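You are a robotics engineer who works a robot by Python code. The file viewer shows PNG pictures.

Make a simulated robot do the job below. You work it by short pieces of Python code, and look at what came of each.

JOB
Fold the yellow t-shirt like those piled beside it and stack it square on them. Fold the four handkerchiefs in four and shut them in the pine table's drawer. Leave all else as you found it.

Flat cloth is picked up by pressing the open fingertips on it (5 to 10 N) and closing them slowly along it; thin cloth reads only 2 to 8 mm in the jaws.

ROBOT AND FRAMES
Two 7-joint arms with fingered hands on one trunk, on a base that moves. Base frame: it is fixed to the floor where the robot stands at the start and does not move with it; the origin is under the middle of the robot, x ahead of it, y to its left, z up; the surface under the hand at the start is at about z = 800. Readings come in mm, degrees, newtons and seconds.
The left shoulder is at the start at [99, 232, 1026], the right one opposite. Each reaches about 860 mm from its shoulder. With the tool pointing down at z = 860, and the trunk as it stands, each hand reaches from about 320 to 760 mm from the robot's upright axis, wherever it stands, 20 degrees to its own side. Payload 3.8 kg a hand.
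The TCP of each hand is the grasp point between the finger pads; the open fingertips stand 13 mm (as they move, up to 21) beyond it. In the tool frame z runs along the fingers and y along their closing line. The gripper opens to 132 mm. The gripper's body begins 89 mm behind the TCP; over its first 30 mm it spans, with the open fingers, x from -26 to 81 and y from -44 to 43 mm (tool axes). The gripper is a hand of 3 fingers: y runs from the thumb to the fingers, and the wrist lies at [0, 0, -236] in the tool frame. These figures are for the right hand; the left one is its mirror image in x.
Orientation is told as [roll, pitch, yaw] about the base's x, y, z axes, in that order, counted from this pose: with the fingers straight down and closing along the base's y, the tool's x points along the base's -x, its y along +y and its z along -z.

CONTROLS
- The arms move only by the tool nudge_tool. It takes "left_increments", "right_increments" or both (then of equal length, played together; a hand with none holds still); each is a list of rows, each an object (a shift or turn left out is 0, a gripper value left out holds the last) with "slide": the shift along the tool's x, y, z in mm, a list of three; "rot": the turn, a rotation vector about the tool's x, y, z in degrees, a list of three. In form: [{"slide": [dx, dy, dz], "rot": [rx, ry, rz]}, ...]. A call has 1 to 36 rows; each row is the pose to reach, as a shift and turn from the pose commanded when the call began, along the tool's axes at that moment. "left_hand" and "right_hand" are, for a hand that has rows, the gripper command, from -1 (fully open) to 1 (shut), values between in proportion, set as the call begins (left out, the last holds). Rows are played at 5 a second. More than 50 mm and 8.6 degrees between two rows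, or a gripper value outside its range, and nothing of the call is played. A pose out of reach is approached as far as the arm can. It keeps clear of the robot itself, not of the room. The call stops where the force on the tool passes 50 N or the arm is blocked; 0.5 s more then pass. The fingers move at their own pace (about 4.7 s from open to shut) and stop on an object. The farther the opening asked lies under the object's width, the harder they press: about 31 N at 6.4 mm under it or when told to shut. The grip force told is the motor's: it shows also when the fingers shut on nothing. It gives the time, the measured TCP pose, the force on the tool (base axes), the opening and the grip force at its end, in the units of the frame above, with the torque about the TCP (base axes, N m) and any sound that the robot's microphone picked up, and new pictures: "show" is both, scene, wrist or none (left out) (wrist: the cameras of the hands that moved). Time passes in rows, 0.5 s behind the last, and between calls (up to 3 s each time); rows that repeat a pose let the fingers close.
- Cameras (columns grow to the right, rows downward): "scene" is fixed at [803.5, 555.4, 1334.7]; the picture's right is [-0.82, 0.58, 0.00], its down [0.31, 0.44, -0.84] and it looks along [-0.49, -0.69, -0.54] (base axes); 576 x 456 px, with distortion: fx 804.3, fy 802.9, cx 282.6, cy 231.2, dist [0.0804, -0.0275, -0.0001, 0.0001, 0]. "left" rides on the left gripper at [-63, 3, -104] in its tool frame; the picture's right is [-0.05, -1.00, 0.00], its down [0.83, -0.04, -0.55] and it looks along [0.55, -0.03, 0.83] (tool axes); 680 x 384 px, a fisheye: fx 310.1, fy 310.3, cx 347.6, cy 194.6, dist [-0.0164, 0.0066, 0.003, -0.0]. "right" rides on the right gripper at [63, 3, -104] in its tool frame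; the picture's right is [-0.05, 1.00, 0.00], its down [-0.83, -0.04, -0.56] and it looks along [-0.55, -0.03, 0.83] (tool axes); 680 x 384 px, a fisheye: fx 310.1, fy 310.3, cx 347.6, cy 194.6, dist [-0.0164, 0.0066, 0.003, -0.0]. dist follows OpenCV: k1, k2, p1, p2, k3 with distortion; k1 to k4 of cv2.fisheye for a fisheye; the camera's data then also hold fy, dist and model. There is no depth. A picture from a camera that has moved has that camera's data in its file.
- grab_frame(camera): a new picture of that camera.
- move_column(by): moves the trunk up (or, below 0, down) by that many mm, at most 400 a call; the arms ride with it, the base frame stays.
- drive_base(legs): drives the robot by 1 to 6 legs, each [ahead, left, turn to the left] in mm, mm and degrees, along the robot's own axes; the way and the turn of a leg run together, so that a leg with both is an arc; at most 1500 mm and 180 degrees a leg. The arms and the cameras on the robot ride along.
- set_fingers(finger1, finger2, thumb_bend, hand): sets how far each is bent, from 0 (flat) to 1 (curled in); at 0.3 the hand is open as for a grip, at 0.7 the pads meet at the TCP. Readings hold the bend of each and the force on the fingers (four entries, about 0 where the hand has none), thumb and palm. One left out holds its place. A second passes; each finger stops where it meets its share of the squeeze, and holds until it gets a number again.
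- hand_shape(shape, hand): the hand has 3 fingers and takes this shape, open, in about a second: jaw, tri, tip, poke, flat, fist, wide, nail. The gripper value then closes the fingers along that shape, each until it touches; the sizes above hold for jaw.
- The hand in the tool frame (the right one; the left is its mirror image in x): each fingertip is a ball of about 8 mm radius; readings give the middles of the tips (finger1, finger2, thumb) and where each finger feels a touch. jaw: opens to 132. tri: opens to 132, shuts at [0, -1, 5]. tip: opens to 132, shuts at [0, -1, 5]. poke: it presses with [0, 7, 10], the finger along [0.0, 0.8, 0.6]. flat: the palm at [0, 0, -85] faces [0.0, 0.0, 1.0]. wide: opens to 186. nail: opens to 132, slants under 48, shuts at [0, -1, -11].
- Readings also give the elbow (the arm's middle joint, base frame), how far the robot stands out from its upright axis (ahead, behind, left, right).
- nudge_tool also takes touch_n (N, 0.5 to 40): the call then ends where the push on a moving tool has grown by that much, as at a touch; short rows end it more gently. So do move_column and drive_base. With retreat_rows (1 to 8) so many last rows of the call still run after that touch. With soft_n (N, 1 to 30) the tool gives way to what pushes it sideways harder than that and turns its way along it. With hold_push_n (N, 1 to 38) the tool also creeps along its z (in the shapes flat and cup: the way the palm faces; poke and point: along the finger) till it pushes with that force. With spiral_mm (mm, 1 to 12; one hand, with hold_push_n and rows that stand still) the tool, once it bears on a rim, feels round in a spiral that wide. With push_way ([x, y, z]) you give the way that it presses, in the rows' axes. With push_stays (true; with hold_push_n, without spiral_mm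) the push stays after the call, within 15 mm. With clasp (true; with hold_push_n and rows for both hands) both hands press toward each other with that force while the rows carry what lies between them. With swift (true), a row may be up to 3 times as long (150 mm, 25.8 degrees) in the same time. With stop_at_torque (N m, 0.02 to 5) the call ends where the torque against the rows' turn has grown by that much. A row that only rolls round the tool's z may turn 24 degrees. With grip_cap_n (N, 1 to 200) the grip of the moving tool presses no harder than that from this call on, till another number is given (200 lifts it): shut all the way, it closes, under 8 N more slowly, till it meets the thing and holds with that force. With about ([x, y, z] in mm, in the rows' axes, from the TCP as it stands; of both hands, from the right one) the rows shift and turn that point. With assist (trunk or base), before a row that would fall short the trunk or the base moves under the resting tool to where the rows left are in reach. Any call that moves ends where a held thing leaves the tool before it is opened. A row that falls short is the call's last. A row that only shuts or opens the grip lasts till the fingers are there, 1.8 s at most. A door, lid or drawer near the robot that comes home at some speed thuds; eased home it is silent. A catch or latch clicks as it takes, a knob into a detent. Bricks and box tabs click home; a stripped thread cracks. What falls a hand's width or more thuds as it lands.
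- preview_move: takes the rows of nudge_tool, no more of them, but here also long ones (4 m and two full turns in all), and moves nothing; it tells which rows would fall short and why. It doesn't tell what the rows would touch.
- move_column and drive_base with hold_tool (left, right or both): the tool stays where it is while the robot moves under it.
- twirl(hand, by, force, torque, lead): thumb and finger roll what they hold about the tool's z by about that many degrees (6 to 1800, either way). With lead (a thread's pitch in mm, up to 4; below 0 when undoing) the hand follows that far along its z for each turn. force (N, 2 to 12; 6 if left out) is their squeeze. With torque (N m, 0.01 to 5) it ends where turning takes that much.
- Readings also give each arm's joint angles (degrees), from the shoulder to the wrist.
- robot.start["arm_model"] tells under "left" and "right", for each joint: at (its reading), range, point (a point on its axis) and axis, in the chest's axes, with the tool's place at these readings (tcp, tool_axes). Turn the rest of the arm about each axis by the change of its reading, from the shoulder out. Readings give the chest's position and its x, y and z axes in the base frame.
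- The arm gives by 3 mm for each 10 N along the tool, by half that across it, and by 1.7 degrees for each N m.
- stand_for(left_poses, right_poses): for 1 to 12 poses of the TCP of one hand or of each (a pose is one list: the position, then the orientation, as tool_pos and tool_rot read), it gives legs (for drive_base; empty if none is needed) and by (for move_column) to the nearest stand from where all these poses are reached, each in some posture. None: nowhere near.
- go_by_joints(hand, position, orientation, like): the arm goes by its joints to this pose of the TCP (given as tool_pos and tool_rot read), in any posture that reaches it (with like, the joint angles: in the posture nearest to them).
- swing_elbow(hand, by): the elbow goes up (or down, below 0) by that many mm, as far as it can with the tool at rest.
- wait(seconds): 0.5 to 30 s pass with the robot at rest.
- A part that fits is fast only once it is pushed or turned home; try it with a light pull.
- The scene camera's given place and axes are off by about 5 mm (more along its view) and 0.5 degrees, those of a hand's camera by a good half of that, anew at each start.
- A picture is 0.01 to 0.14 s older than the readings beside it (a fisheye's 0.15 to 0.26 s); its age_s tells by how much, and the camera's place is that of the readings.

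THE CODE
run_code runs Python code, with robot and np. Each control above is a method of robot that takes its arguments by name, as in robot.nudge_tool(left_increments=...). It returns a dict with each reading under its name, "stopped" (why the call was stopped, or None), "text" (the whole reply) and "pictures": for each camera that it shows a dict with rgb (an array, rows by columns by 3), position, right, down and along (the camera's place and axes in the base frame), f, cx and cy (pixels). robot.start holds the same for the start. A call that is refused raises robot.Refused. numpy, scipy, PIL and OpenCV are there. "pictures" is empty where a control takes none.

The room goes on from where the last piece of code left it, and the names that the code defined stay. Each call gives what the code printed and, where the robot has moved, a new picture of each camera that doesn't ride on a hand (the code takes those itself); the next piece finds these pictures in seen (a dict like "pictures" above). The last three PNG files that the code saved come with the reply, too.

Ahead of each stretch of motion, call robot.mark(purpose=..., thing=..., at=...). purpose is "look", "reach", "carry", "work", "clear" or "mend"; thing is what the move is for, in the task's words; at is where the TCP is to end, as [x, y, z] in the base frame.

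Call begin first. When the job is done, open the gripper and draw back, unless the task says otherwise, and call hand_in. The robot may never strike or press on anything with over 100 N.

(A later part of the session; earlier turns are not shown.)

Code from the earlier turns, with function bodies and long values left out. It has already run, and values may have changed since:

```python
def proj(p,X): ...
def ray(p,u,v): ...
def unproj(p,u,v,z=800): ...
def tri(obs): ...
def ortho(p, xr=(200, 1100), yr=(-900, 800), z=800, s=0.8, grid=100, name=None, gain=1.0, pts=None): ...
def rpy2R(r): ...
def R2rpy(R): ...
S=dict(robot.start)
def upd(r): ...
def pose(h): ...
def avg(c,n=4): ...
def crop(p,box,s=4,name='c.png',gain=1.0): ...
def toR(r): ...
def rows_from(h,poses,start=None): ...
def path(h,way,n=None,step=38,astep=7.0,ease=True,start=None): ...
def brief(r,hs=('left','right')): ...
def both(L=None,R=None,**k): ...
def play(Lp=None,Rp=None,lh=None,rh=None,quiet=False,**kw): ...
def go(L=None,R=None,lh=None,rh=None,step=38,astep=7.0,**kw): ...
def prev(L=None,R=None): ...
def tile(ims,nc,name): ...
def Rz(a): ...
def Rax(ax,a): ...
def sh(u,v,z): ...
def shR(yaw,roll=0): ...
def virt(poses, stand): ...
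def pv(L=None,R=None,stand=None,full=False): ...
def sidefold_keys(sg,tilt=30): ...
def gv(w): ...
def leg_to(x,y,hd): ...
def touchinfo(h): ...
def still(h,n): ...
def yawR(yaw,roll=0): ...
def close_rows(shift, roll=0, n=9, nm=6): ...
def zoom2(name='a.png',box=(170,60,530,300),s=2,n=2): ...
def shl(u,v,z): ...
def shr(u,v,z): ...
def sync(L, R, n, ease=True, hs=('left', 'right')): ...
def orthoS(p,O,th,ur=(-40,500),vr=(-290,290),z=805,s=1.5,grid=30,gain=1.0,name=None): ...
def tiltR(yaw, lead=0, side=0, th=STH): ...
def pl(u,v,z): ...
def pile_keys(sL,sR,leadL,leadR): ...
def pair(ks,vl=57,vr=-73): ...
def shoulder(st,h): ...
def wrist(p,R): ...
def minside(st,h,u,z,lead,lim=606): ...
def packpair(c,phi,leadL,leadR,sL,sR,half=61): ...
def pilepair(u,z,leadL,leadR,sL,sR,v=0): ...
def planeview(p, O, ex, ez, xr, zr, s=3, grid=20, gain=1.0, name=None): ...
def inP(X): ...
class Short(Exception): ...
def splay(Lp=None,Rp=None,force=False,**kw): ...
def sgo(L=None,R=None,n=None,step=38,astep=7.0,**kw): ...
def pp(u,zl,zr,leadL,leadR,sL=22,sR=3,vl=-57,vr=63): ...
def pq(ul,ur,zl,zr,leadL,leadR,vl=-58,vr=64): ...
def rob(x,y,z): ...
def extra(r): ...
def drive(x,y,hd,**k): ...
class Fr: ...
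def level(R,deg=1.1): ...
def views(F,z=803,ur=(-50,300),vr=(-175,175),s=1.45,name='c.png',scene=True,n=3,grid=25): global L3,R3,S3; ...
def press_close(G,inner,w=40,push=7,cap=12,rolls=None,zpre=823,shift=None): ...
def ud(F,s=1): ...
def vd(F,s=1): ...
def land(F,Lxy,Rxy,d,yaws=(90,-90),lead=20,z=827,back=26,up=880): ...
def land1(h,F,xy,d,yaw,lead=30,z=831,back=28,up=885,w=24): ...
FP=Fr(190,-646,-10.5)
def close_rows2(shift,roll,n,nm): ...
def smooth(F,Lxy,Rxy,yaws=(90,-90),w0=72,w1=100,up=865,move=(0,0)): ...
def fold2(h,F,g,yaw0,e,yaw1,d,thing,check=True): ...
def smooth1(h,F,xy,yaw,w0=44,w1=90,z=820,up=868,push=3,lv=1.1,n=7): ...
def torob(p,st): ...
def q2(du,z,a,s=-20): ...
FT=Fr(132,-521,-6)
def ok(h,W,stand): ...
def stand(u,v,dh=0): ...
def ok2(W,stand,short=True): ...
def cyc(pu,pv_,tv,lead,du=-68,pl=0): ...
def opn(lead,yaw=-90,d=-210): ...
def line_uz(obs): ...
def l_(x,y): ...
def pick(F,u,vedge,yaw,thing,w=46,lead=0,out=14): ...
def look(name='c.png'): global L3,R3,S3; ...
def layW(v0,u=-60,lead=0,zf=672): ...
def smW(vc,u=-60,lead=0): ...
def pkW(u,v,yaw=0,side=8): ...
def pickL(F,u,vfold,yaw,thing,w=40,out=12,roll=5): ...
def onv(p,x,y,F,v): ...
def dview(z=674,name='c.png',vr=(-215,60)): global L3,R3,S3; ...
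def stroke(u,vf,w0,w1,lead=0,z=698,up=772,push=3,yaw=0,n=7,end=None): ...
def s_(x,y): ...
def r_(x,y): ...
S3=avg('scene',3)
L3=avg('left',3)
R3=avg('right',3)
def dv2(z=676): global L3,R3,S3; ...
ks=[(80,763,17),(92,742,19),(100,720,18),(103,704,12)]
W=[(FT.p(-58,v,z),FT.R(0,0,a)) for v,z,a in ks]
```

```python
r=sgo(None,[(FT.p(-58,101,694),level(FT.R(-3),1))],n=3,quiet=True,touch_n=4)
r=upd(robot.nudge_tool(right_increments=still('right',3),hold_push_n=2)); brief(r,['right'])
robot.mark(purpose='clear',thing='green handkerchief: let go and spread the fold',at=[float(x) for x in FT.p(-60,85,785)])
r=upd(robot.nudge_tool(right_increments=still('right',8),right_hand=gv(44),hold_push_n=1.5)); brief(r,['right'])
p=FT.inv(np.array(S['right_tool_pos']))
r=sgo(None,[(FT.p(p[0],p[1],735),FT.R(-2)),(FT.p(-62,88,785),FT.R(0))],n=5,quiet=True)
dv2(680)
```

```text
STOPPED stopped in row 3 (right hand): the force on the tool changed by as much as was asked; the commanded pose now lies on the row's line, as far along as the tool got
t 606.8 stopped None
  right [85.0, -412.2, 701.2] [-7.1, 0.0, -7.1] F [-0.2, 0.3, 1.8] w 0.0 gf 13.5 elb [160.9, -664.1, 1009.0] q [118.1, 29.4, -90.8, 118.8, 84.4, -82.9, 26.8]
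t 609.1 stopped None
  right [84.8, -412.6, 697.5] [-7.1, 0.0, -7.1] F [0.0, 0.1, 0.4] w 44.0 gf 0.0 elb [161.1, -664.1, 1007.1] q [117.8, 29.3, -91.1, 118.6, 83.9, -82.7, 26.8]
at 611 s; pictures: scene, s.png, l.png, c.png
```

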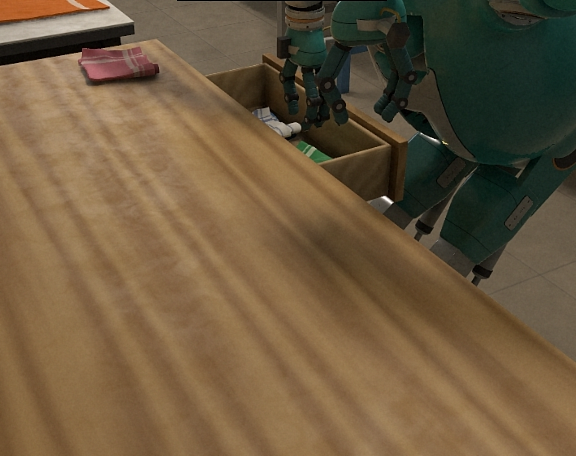

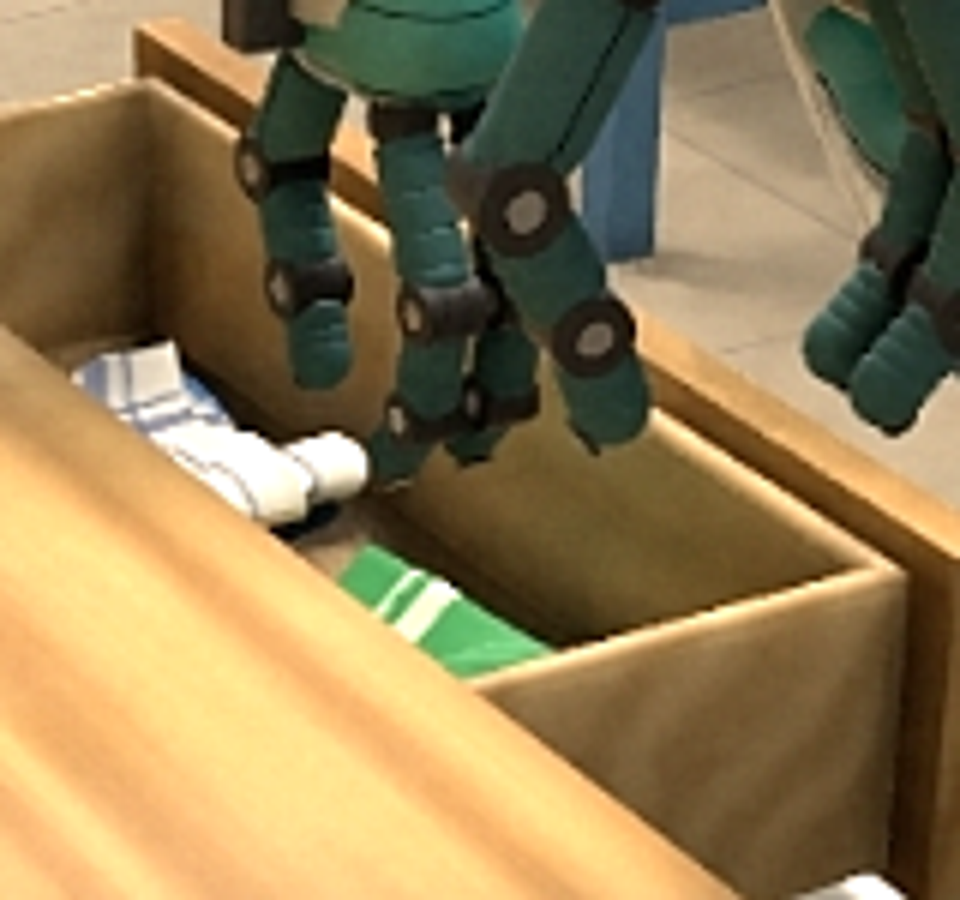

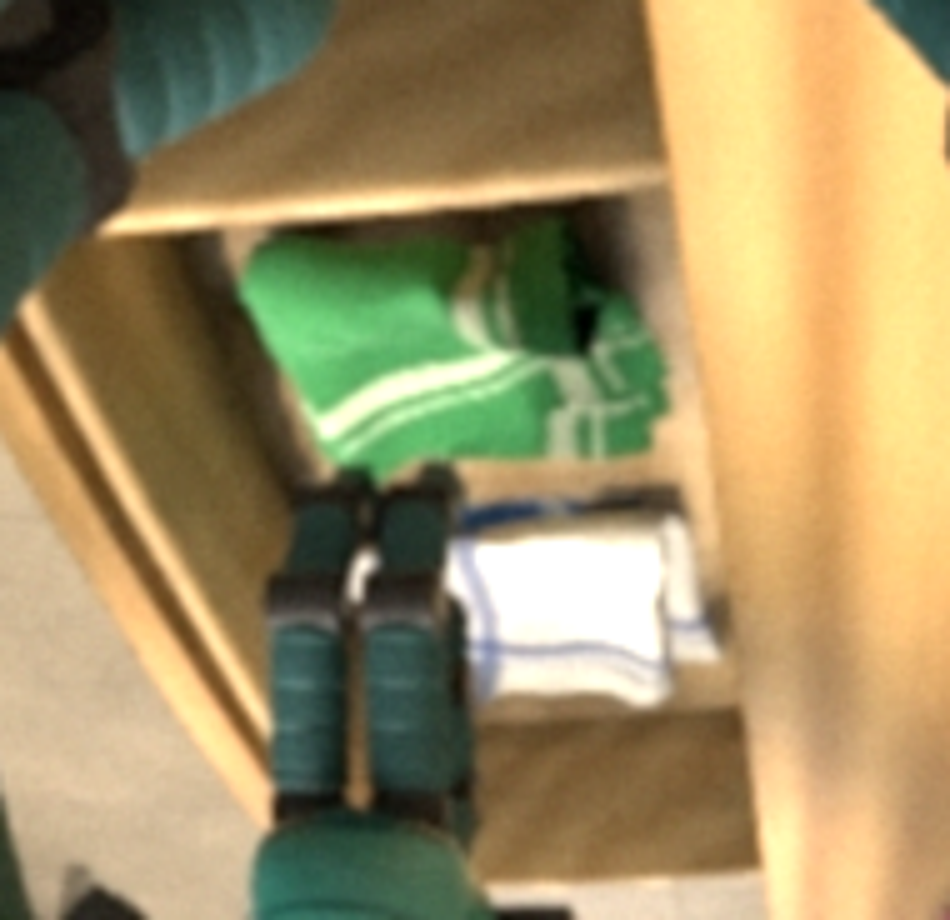

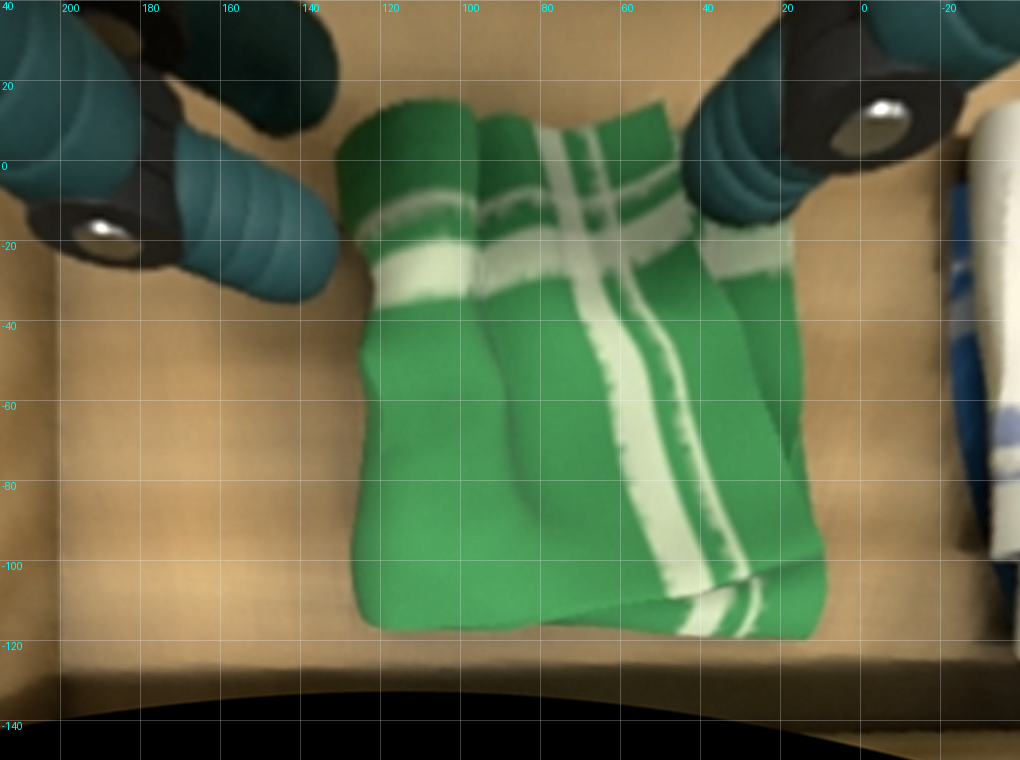

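```python
robot.mark(purpose='work',thing='green handkerchief: press the ridge flat',at=[float(x) for x in FT.p(-25,98,694)])
Rr=FT.R(0,-6)
W=[(FT.p(-40,112,765),FT.R(0,-3)),(FT.p(-25,121,742),Rr),(FT.p(-25,117,724),Rr)]
r=sgo(None,W,n=8,rh=gv(4),quiet=True)
r=sgo(None,[(FT.p(-25,106,708),Rr),(FT.p(-25,99,696),Rr)],n=5,touch_n=5)
r=upd(robot.nudge_tool(right_increments=still('right',4),hold_push_n=3)); brief(r,['right'])
p=FT.inv(np.array(S['right_tool_pos']))
r=sgo(None,[(FT.p(p[0],p[1],730),Rr),(FT.p(-62,92,785),FT.R(0))],n=5,quiet=True,rh=gv(30))
dv2(680)
```

```text
t 614.4 stopped None
  right [118.1, -419.4, 696.7] [-0.1, -6.0, -6.0] F [0.6, 0.3, 1.7] w 3.7 gf 0.1 elb [156.1, -699.1, 1007.0] q [116.4, 35.4, -91.3, 122.7, 74.1, -79.0, 25.4]
t 615.8 stopped None
  right [118.2, -419.4, 696.3] [-0.2, -6.0, -6.0] F [0.7, -0.1, 2.2] w 3.7 gf 0.1 elb [156.1, -699.1, 1007.0] q [116.4, 35.3, -91.3, 122.7, 74.0, -79.0, 25.4]
at 617 s; pictures: scene, s.png, l.png, c.png
```

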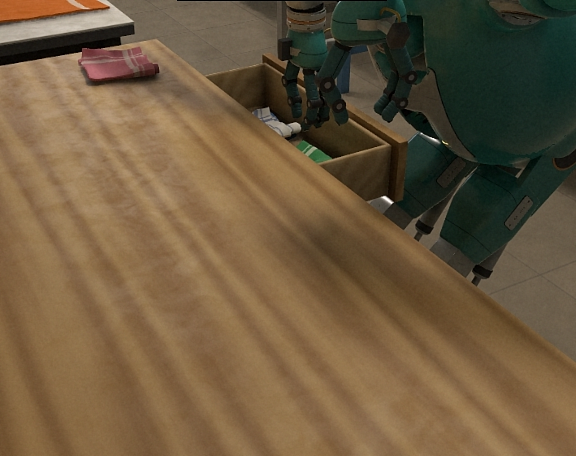

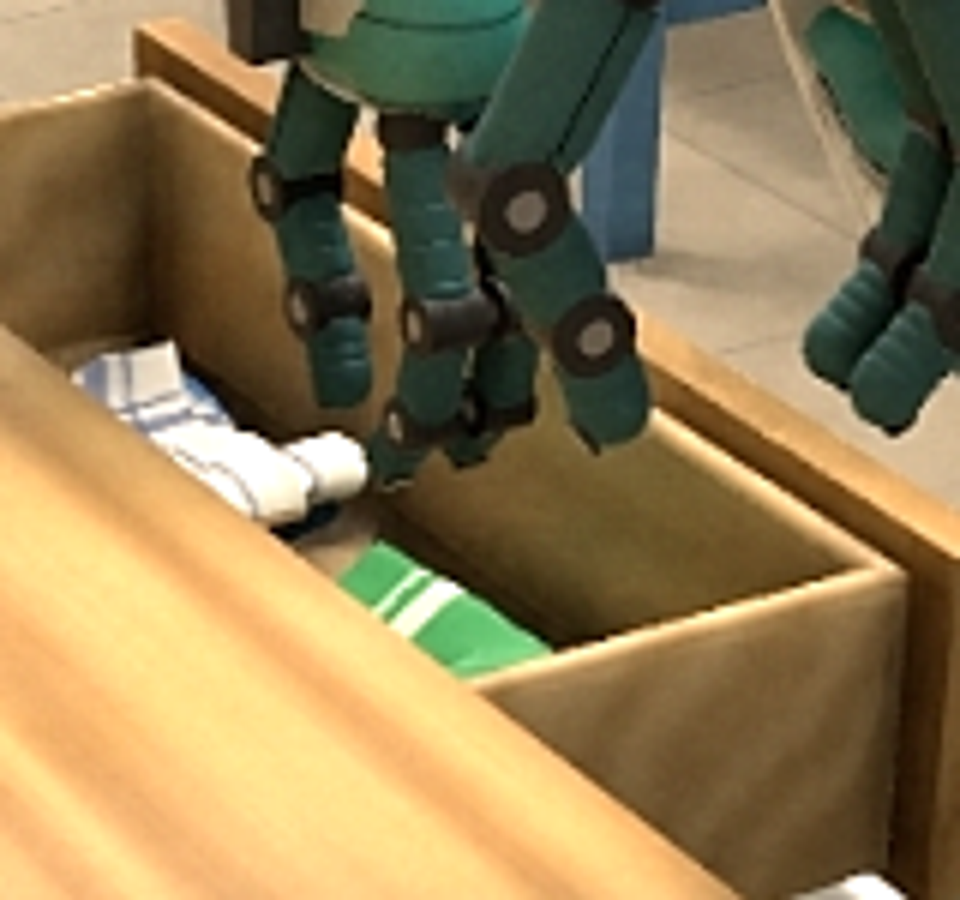

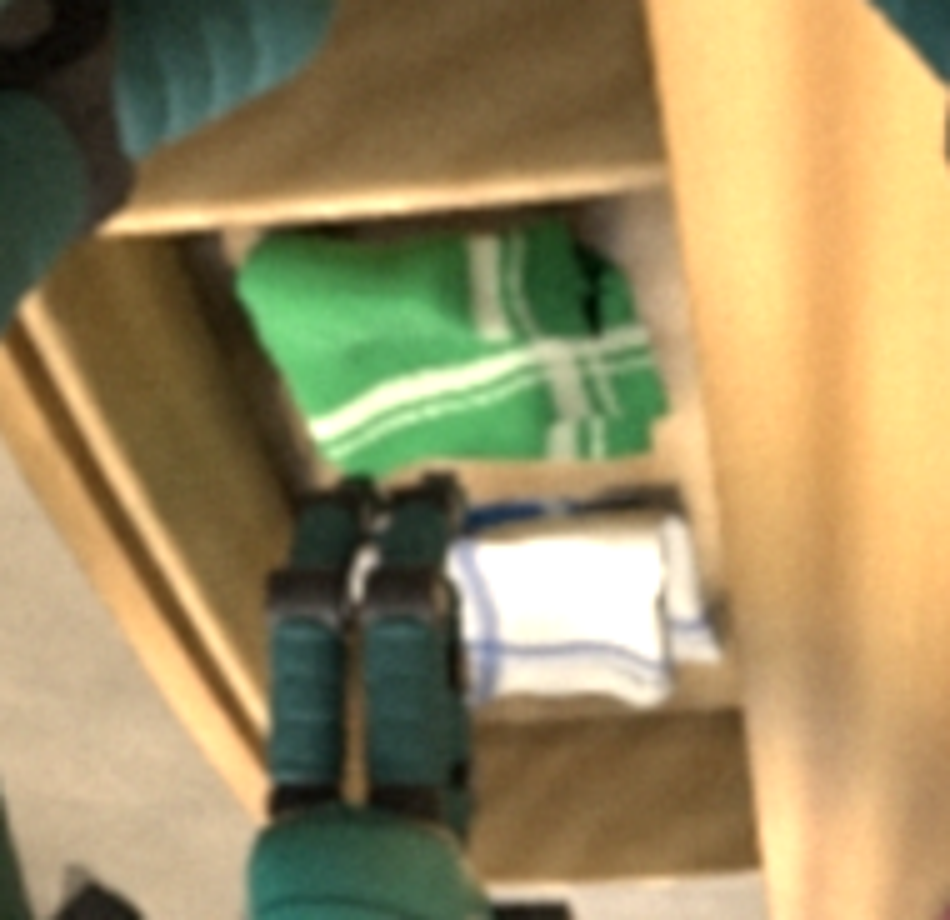

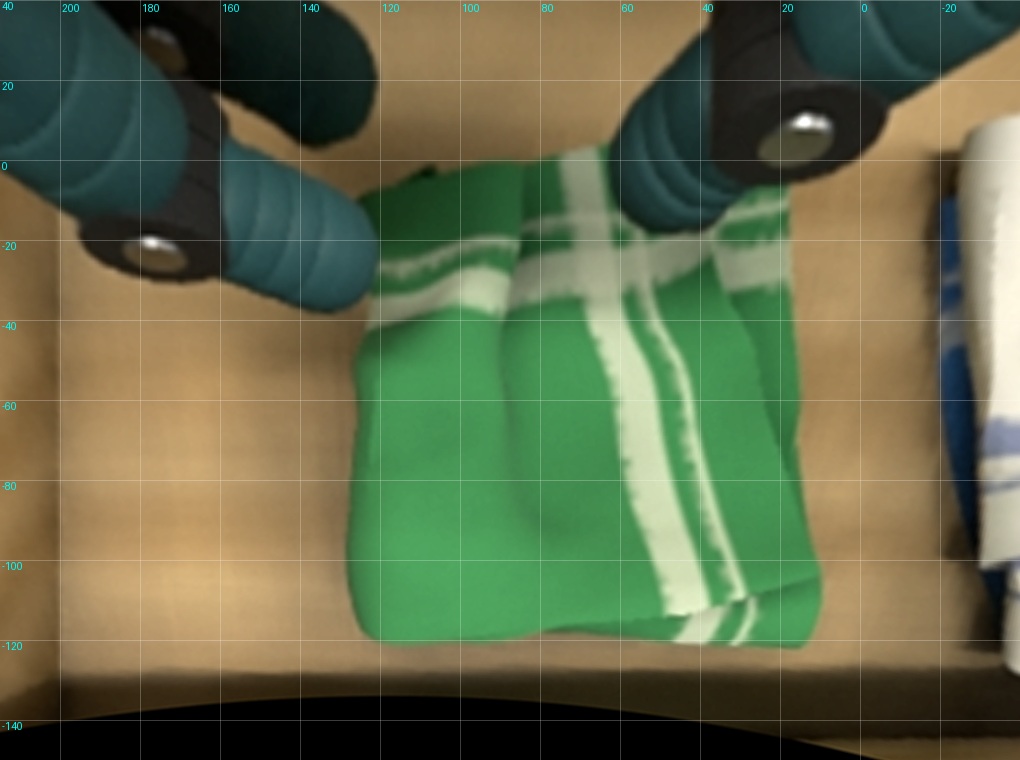

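```python
robot.mark(purpose='mend',thing='green handkerchief: push the pleat out to the fold',at=[float(x) for x in FT.p(-28,93,694)])
Rq=level(FT.R(3,-4),10)
r=sgo(None,[(FT.p(-36,68,745),Rq),(FT.p(-28,63,712),Rq)],n=7,rh=gv(6),quiet=True)
r=sgo(None,[(FT.p(-28,63,695),Rq)],n=3,quiet=True,touch_n=3)
r=upd(robot.nudge_tool(right_increments=still('right',4),hold_push_n=2.5)); brief(r,['right'])
m=11
r=upd(robot.nudge_tool(right_increments=[{'slide':[0,float(30*min(1,(i+1)/m)),float(-4.5*min(1,(i+1)/m))*-1*0],'rot':[float(7*min(1,(i+1)/m)**0.6),0,0]} for i in range(1)],hold_push_n=2.5)) if False else None
p0,Rc=pose('right'); rows=[]
for i in range(m+1):
    t=min(1,(i+1)/m); d=Rc.T@(vd(FT,30*t))
    rows.append({'slide':[float(x) for x in d],'rot':[float(7*t**0.6),0,0]})
r=upd(robot.nudge_tool(right_increments=rows,right_hand=gv(66),hold_push_n=2.5)); brief(r,['right'])
p=FT.inv(np.array(S['right_tool_pos']))
r=sgo(None,[(FT.p(p[0],p[1],730),FT.R(2,-4)),(FT.p(-62,88,785),FT.R(0))],n=5,quiet=True)
dv2(680)
```

```text
t 621.1 stopped None
  right [110.5, -455.0, 695.0] [9.8, -4.1, -2.9] F [0.4, -0.2, 1.5] w 5.3 gf 0.1 elb [124.9, -785.2, 989.9] q [108.2, 49.8, -88.1, 132.2, 68.0, -71.0, 16.6]
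t 623.8 stopped None
  right [113.5, -425.3, 693.0] [2.4, -3.9, -3.1] F [-0.1, -0.3, 1.0] w 41.5 gf 1.1 elb [149.1, -722.1, 990.1] q [112.0, 38.6, -88.5, 124.4, 72.8, -78.4, 19.9]
at 625 s; pictures: scene, s.png, l.png, c.png
```

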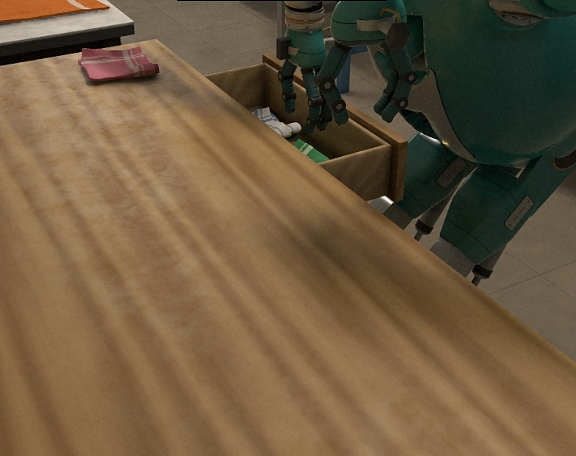

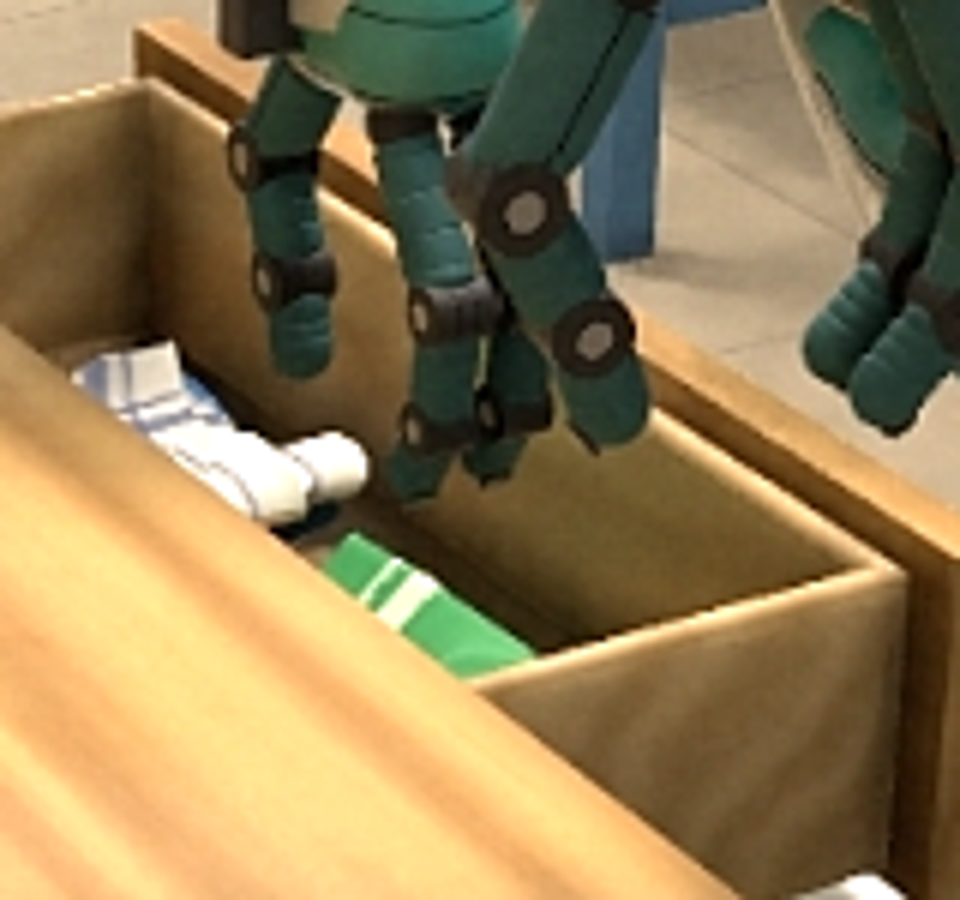

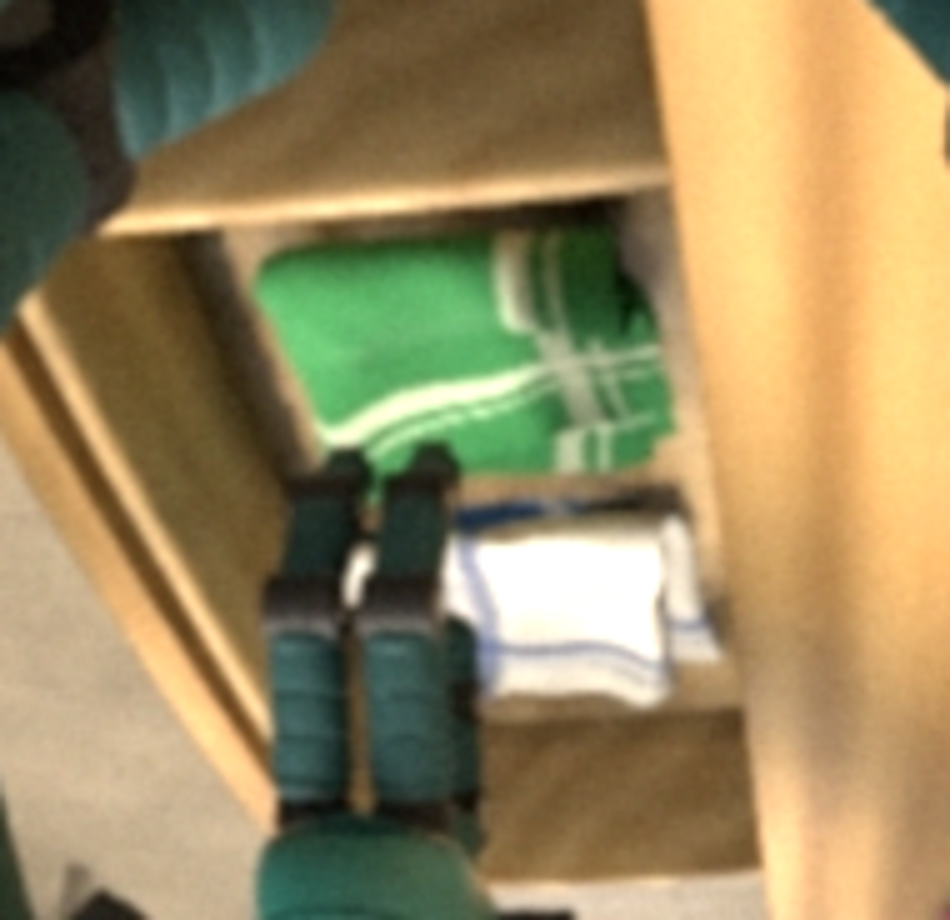

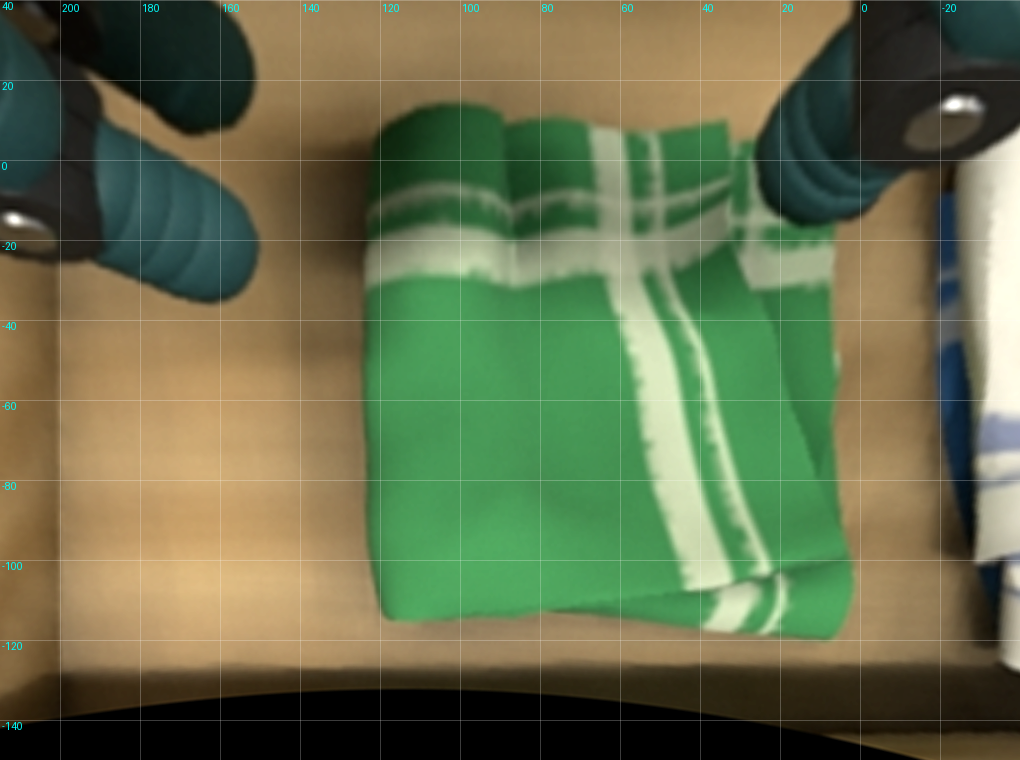

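```python
robot.mark(purpose='reach',thing='pink handkerchief: closed side',at=[float(x) for x in FP.p(84,-34,817)])
W=[(FT.p(-55,80,850),FT.R(0)),(FT.p(20,0,890),FT.R(-1)),(FP.p(76,20,882),FP.R(0)),(FP.p(84,-34,864),FP.R(0))]
r=sgo(None,W,n=16,rh=gv(36))
R3=avg('right',4); S3=avg('scene',4)
orthoS(R3,FP.O,FP.th,ur=(0,180),vr=(-175,35),z=808,s=4,grid=20,gain=1.3,name='c.png')
```

```text
t 629.1 stopped None
  right [265.9, -696.1, 864.1] [0.1, 0.2, -10.5] F [0.1, -0.1, 0.1] w 35.3 gf 0.1 elb [37.9, -886.9, 1075.1] q [114.4, 77.1, -69.8, 101.4, 99.8, -94.0, -34.0]
at 629 s; pictures: scene, c.png
```

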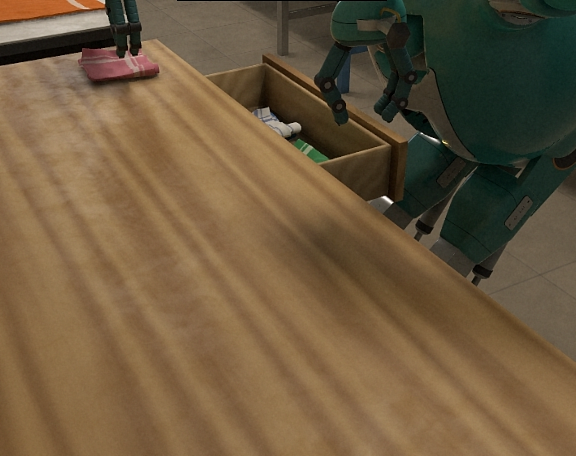

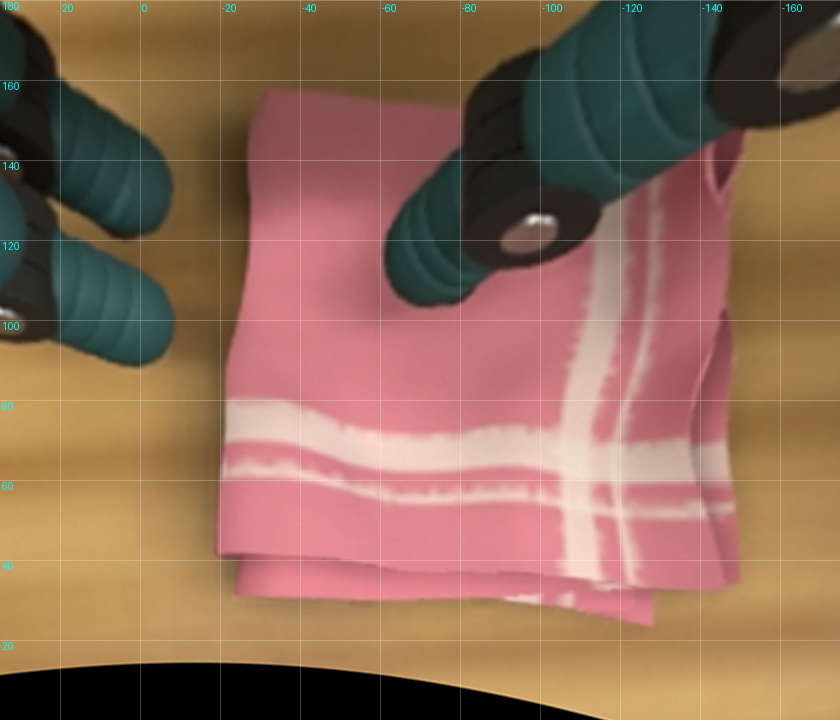

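```python
vt=pickL(FP,89,-22,-3,'pink handkerchief',w=36,out=12,roll=3)
robot.mark(purpose='carry',thing='pink handkerchief: into the drawer',at=[float(x) for x in FT.p(-58,100,712)])
r=sgo(None,[(FP.p(89,vt-5,850),FP.R(-3,0,4)),(FP.p(88,vt-22,900),FP.R(-2)),(FP.p(80,vt-25,955),FP.R(0))],n=8,quiet=True)
W=[(FT.p(90,-110,962),FT.R(-1)),(FT.p(10,-25,958),FT.R(0)),(FT.p(-45,12,940),FT.R(0)),(FT.p(-58,16,905),FT.R(0))]
r=sgo(None,W,n=14)
S3=avg('scene',3); L3=avg('left',3); R3=avg('right',3)
crop(S3,(220,0,400,170),5,'s.png',1.7); crop(L3,(220,180,440,384),4,'l.png',1.4); crop(R3,(190,0,480,300),3,'r.png',1.4)
```

```text
pressed [271.2, -696.1, 816.5] [0.2, 0.5, 7.0] [0.1, -0.02, 0.0] [2.3, 3.4, 0.1, 0.0, 0.0, 0.0]
t 633.7 stopped None
  right [268.0, -709.0, 817.6] [-4.8, -0.3, -13.5] F [0.8, 2.8, 7.6] w 0.0 gf 0.0 elb [44.9, -884.8, 1057.1] q [110.5, 75.1, -72.3, 101.6, 93.4, -92.7, -30.2]
t 639.6 stopped None
  right [74.7, -499.5, 902.8] [-0.2, -0.1, -5.7] F [0.1, -0.1, 0.1] w 0.0 gf 14.4 elb [105.0, -795.1, 1118.9] q [129.7, 58.2, -65.7, 134.5, 112.8, -91.9, 16.9]
at 640 s; pictures: scene, s.png, l.png, r.png
```

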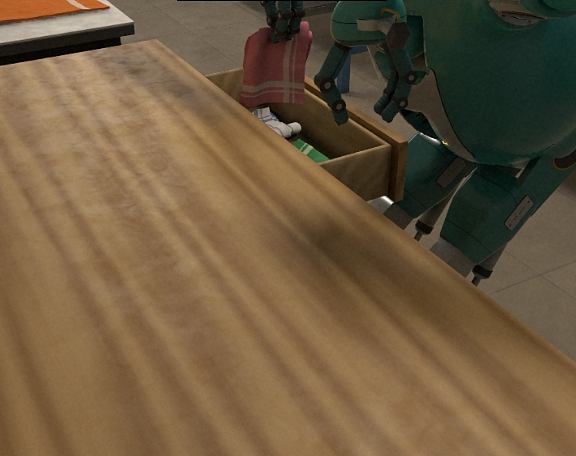

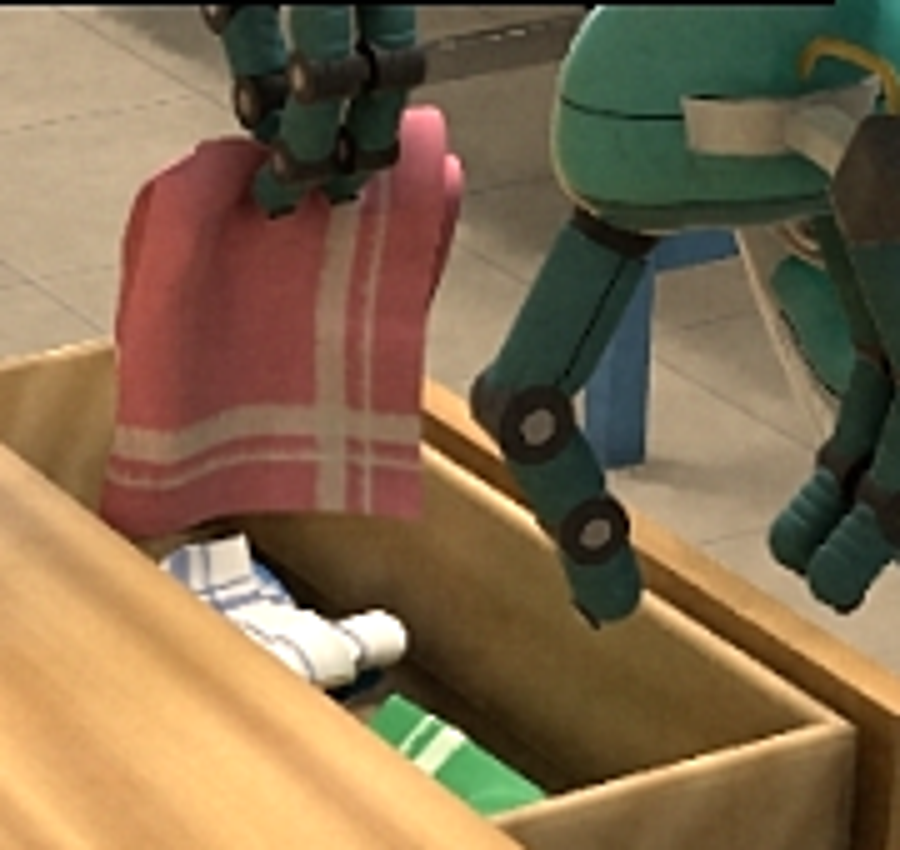

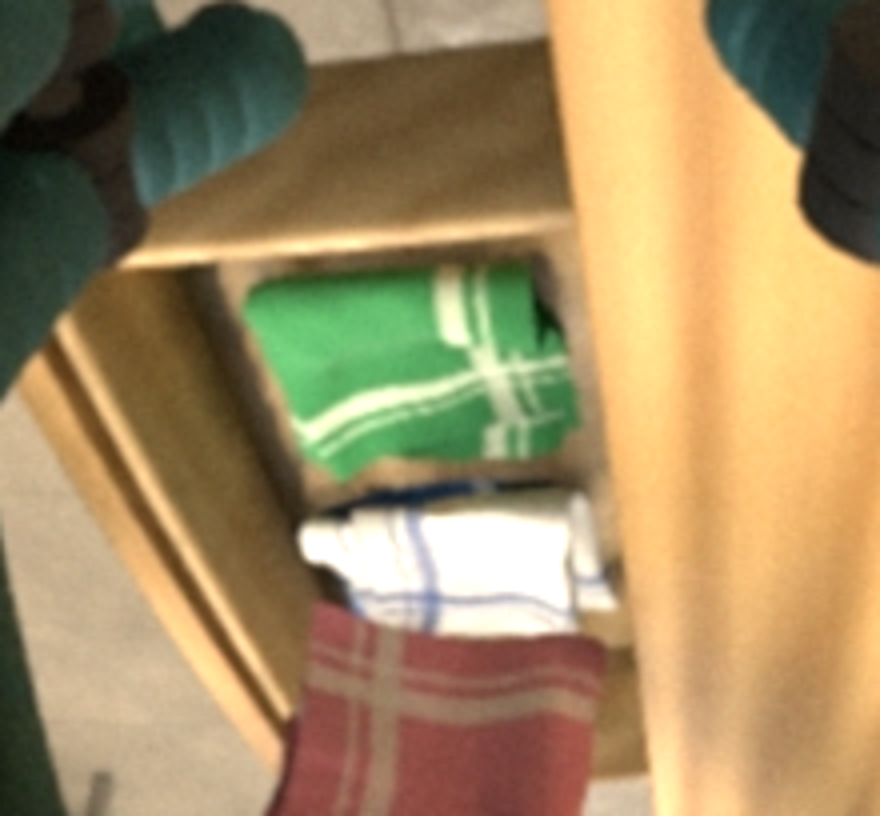

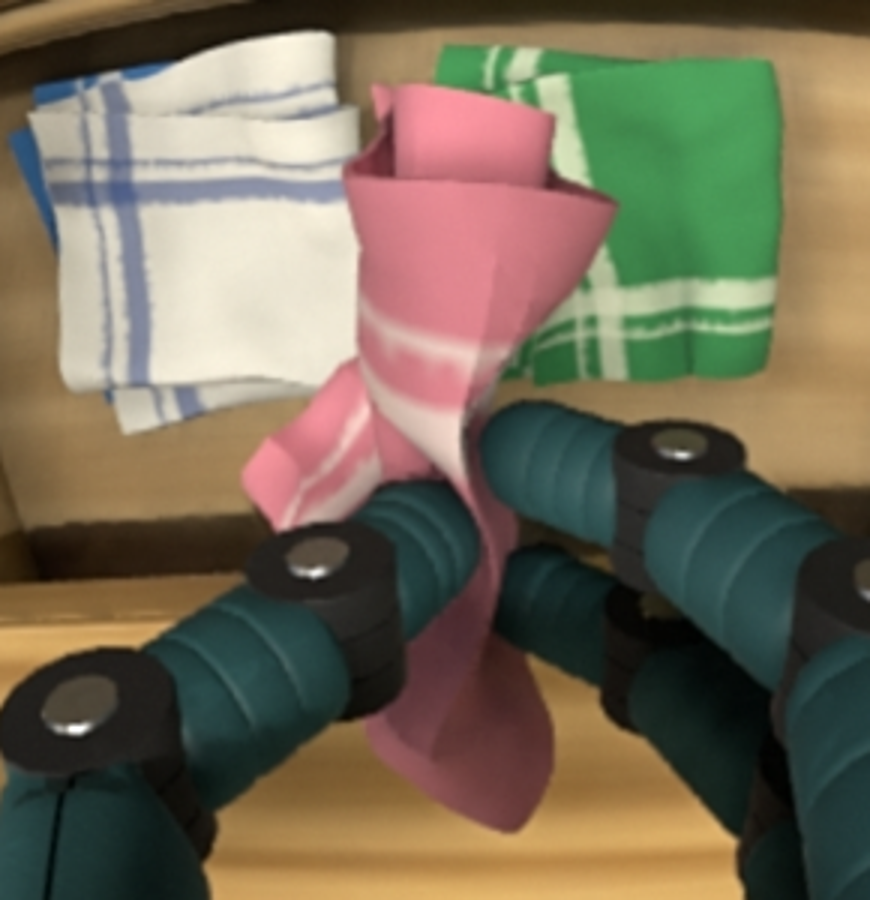

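```python
print(np.round(FT.inv(np.array(S['right_tool_pos'])),1))
for nm,a,b in (('bottom near corner',(421,517),(315,605)),('bottom far',(103,512),(603,640))):
    pa=(220+a[0]/5-0.4,a[1]/5-0.4); pb=(220+b[0]/4-0.4,180+b[1]/4-0.4)
    X=tri([(S3,*pa),(L3,*pb)]); print(nm,np.round(FT.inv(X[0]),1),np.round(X[1],1))
print('right cam',[np.round(FT.inv(unproj(R3,190+x/3,y/3,z)),1) for x,y,z in ((245,475,805),(375,88,800))])
```

```text
[-59.2  15.4 902.8]
bottom near corner [-91.6  53.5 782.7] [7.3 7.3]
bottom far [ 14.   30.8 795. ] [3.3 3.3]
right cam [array([-20.5, -44.5, 805. ]), array([-111.4,   -4.1,  800. ])]
at 640 s; pictures: none, as the robot has not moved
```

```python
ks=[(4,850,0),(-2,815,2),(6,800,5),(24,793,8),(46,787,11),(66,778,14),(84,762,17),(98,742,18),(107,724,16),(110,712,10)]
W=[(FT.p(-60,v,z),FT.R(0,0,a)) for v,z,a in ks]
r=sgo(None,W,n=22)
dv2(690)
```

```text
t 645.1 stopped None
  right [85.0, -406.0, 712.8] [-9.9, 0.1, -6.2] F [0.2, -0.1, 0.2] w 0.0 gf 13.6 elb [162.1, -649.8, 1005.1] q [117.8, 26.8, -87.9, 116.2, 86.6, -88.0, 25.6]
at 645 s; pictures: scene, s.png, l.png, c.png
```

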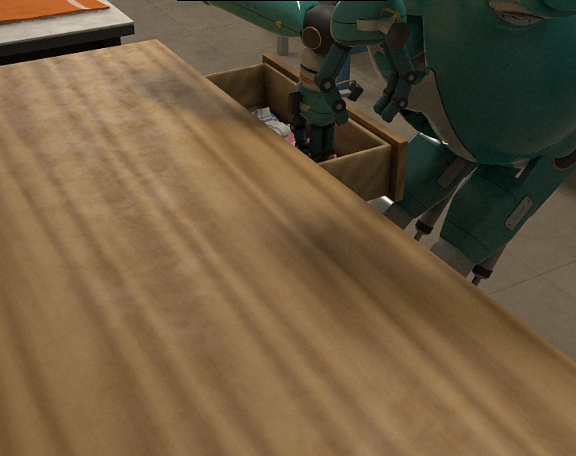

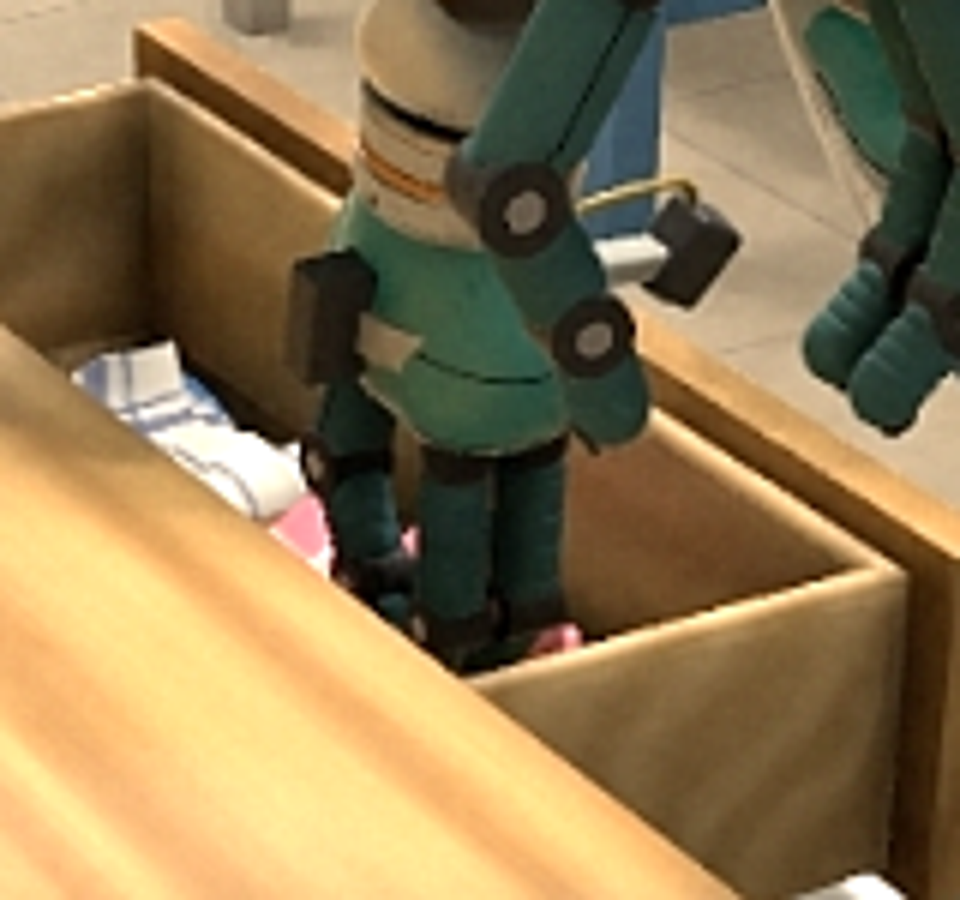

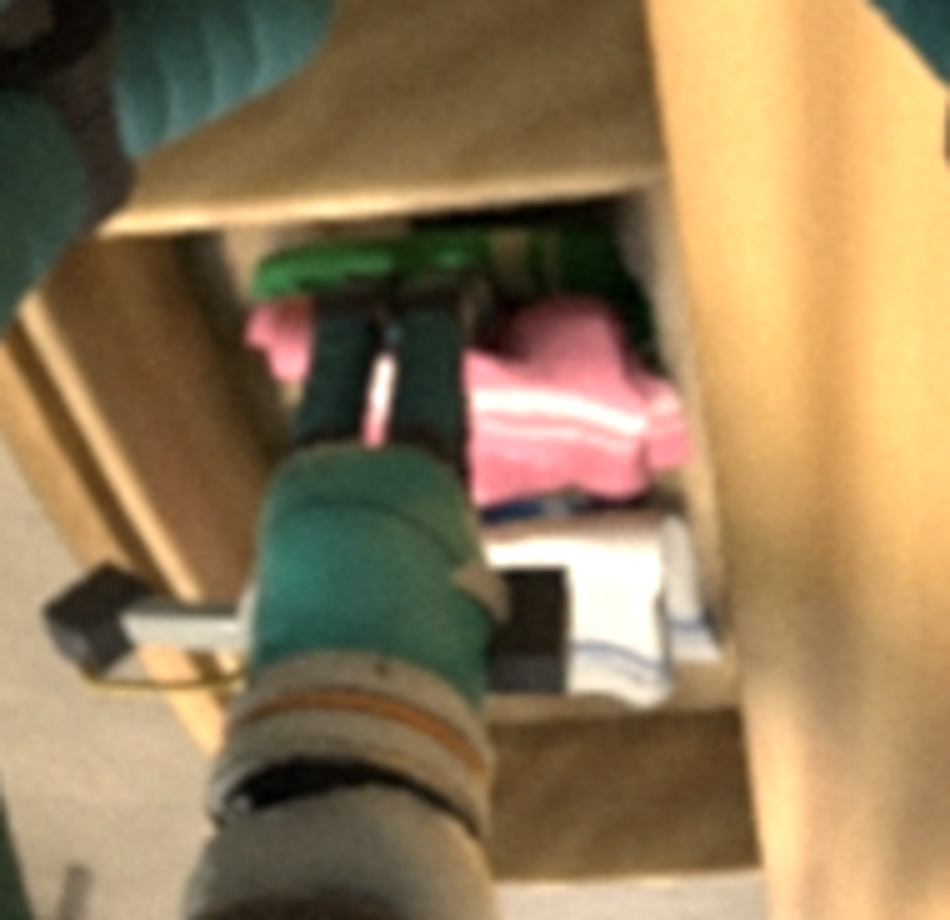

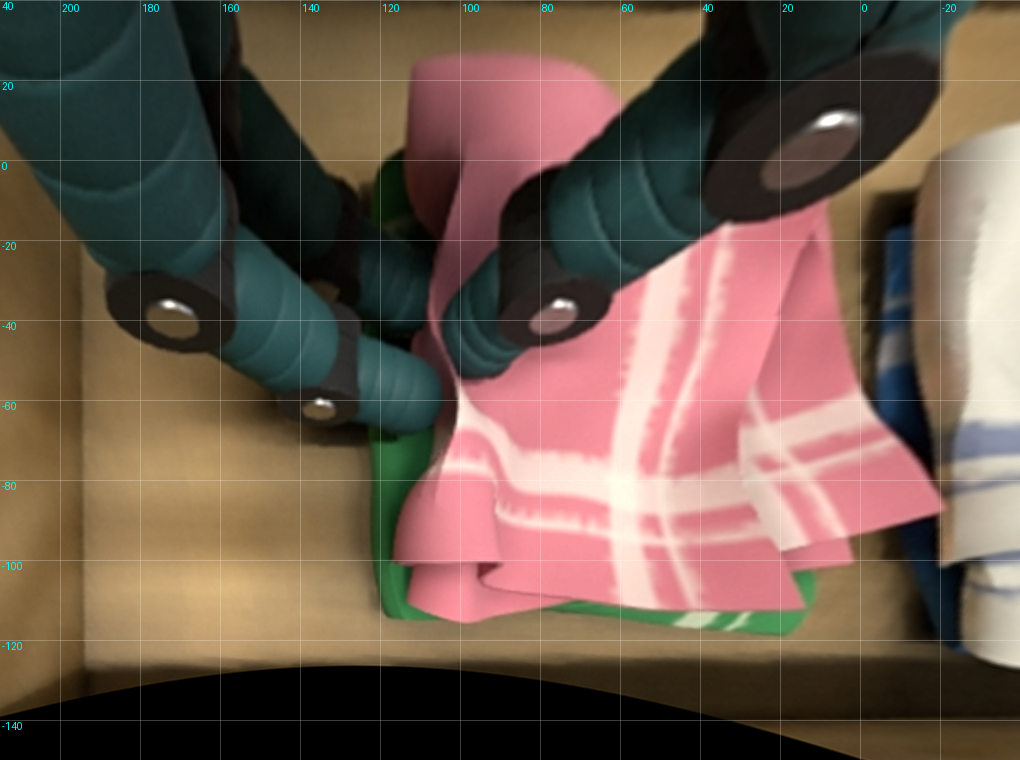

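```python
r=sgo(None,[(FT.p(-60,103,707),FT.R(3,0,5)),(FT.p(-59,97,700),level(FT.R(5),1))],n=5,quiet=True)
r=upd(robot.nudge_tool(right_increments=still('right',3),hold_push_n=1.5)); brief(r,['right'])
robot.mark(purpose='clear',thing='pink handkerchief: let go and spread the fold',at=[float(x) for x in FT.p(-60,85,790)])
p0,Rc=pose('right'); d=Rc.T@(vd(FT,6)+np.array([0,0,2.]))
r=upd(robot.nudge_tool(right_increments=[{'slide':[float(x*min(1,(i+1)/5)) for x in d],'rot':[0,0,0]} for i in range(7)],right_hand=gv(40))); brief(r,['right'])
p=FT.inv(np.array(S['right_tool_pos']))
r=sgo(None,[(FT.p(p[0],p[1],742),FT.R(3)),(FT.p(-62,88,792),FT.R(0))],n=5,quiet=True)
dv2(690)
```

```text
t 647.5 stopped None
  right [83.2, -417.7, 699.3] [0.9, 0.0, -1.2] F [0.2, 0.5, 0.7] w 0.0 gf 14.2 elb [153.0, -706.9, 991.1] q [112.8, 36.0, -87.8, 125.3, 77.6, -79.6, 20.6]
t 649.0 stopped None
  right [83.5, -411.9, 701.4] [0.9, 0.1, -1.2] F [0.1, 0.0, 0.4] w 41.2 gf 0.1 elb [154.2, -702.0, 990.9] q [113.1, 35.0, -87.4, 124.6, 78.1, -79.9, 20.7]
at 650 s; pictures: scene, s.png, l.png, c.png
```

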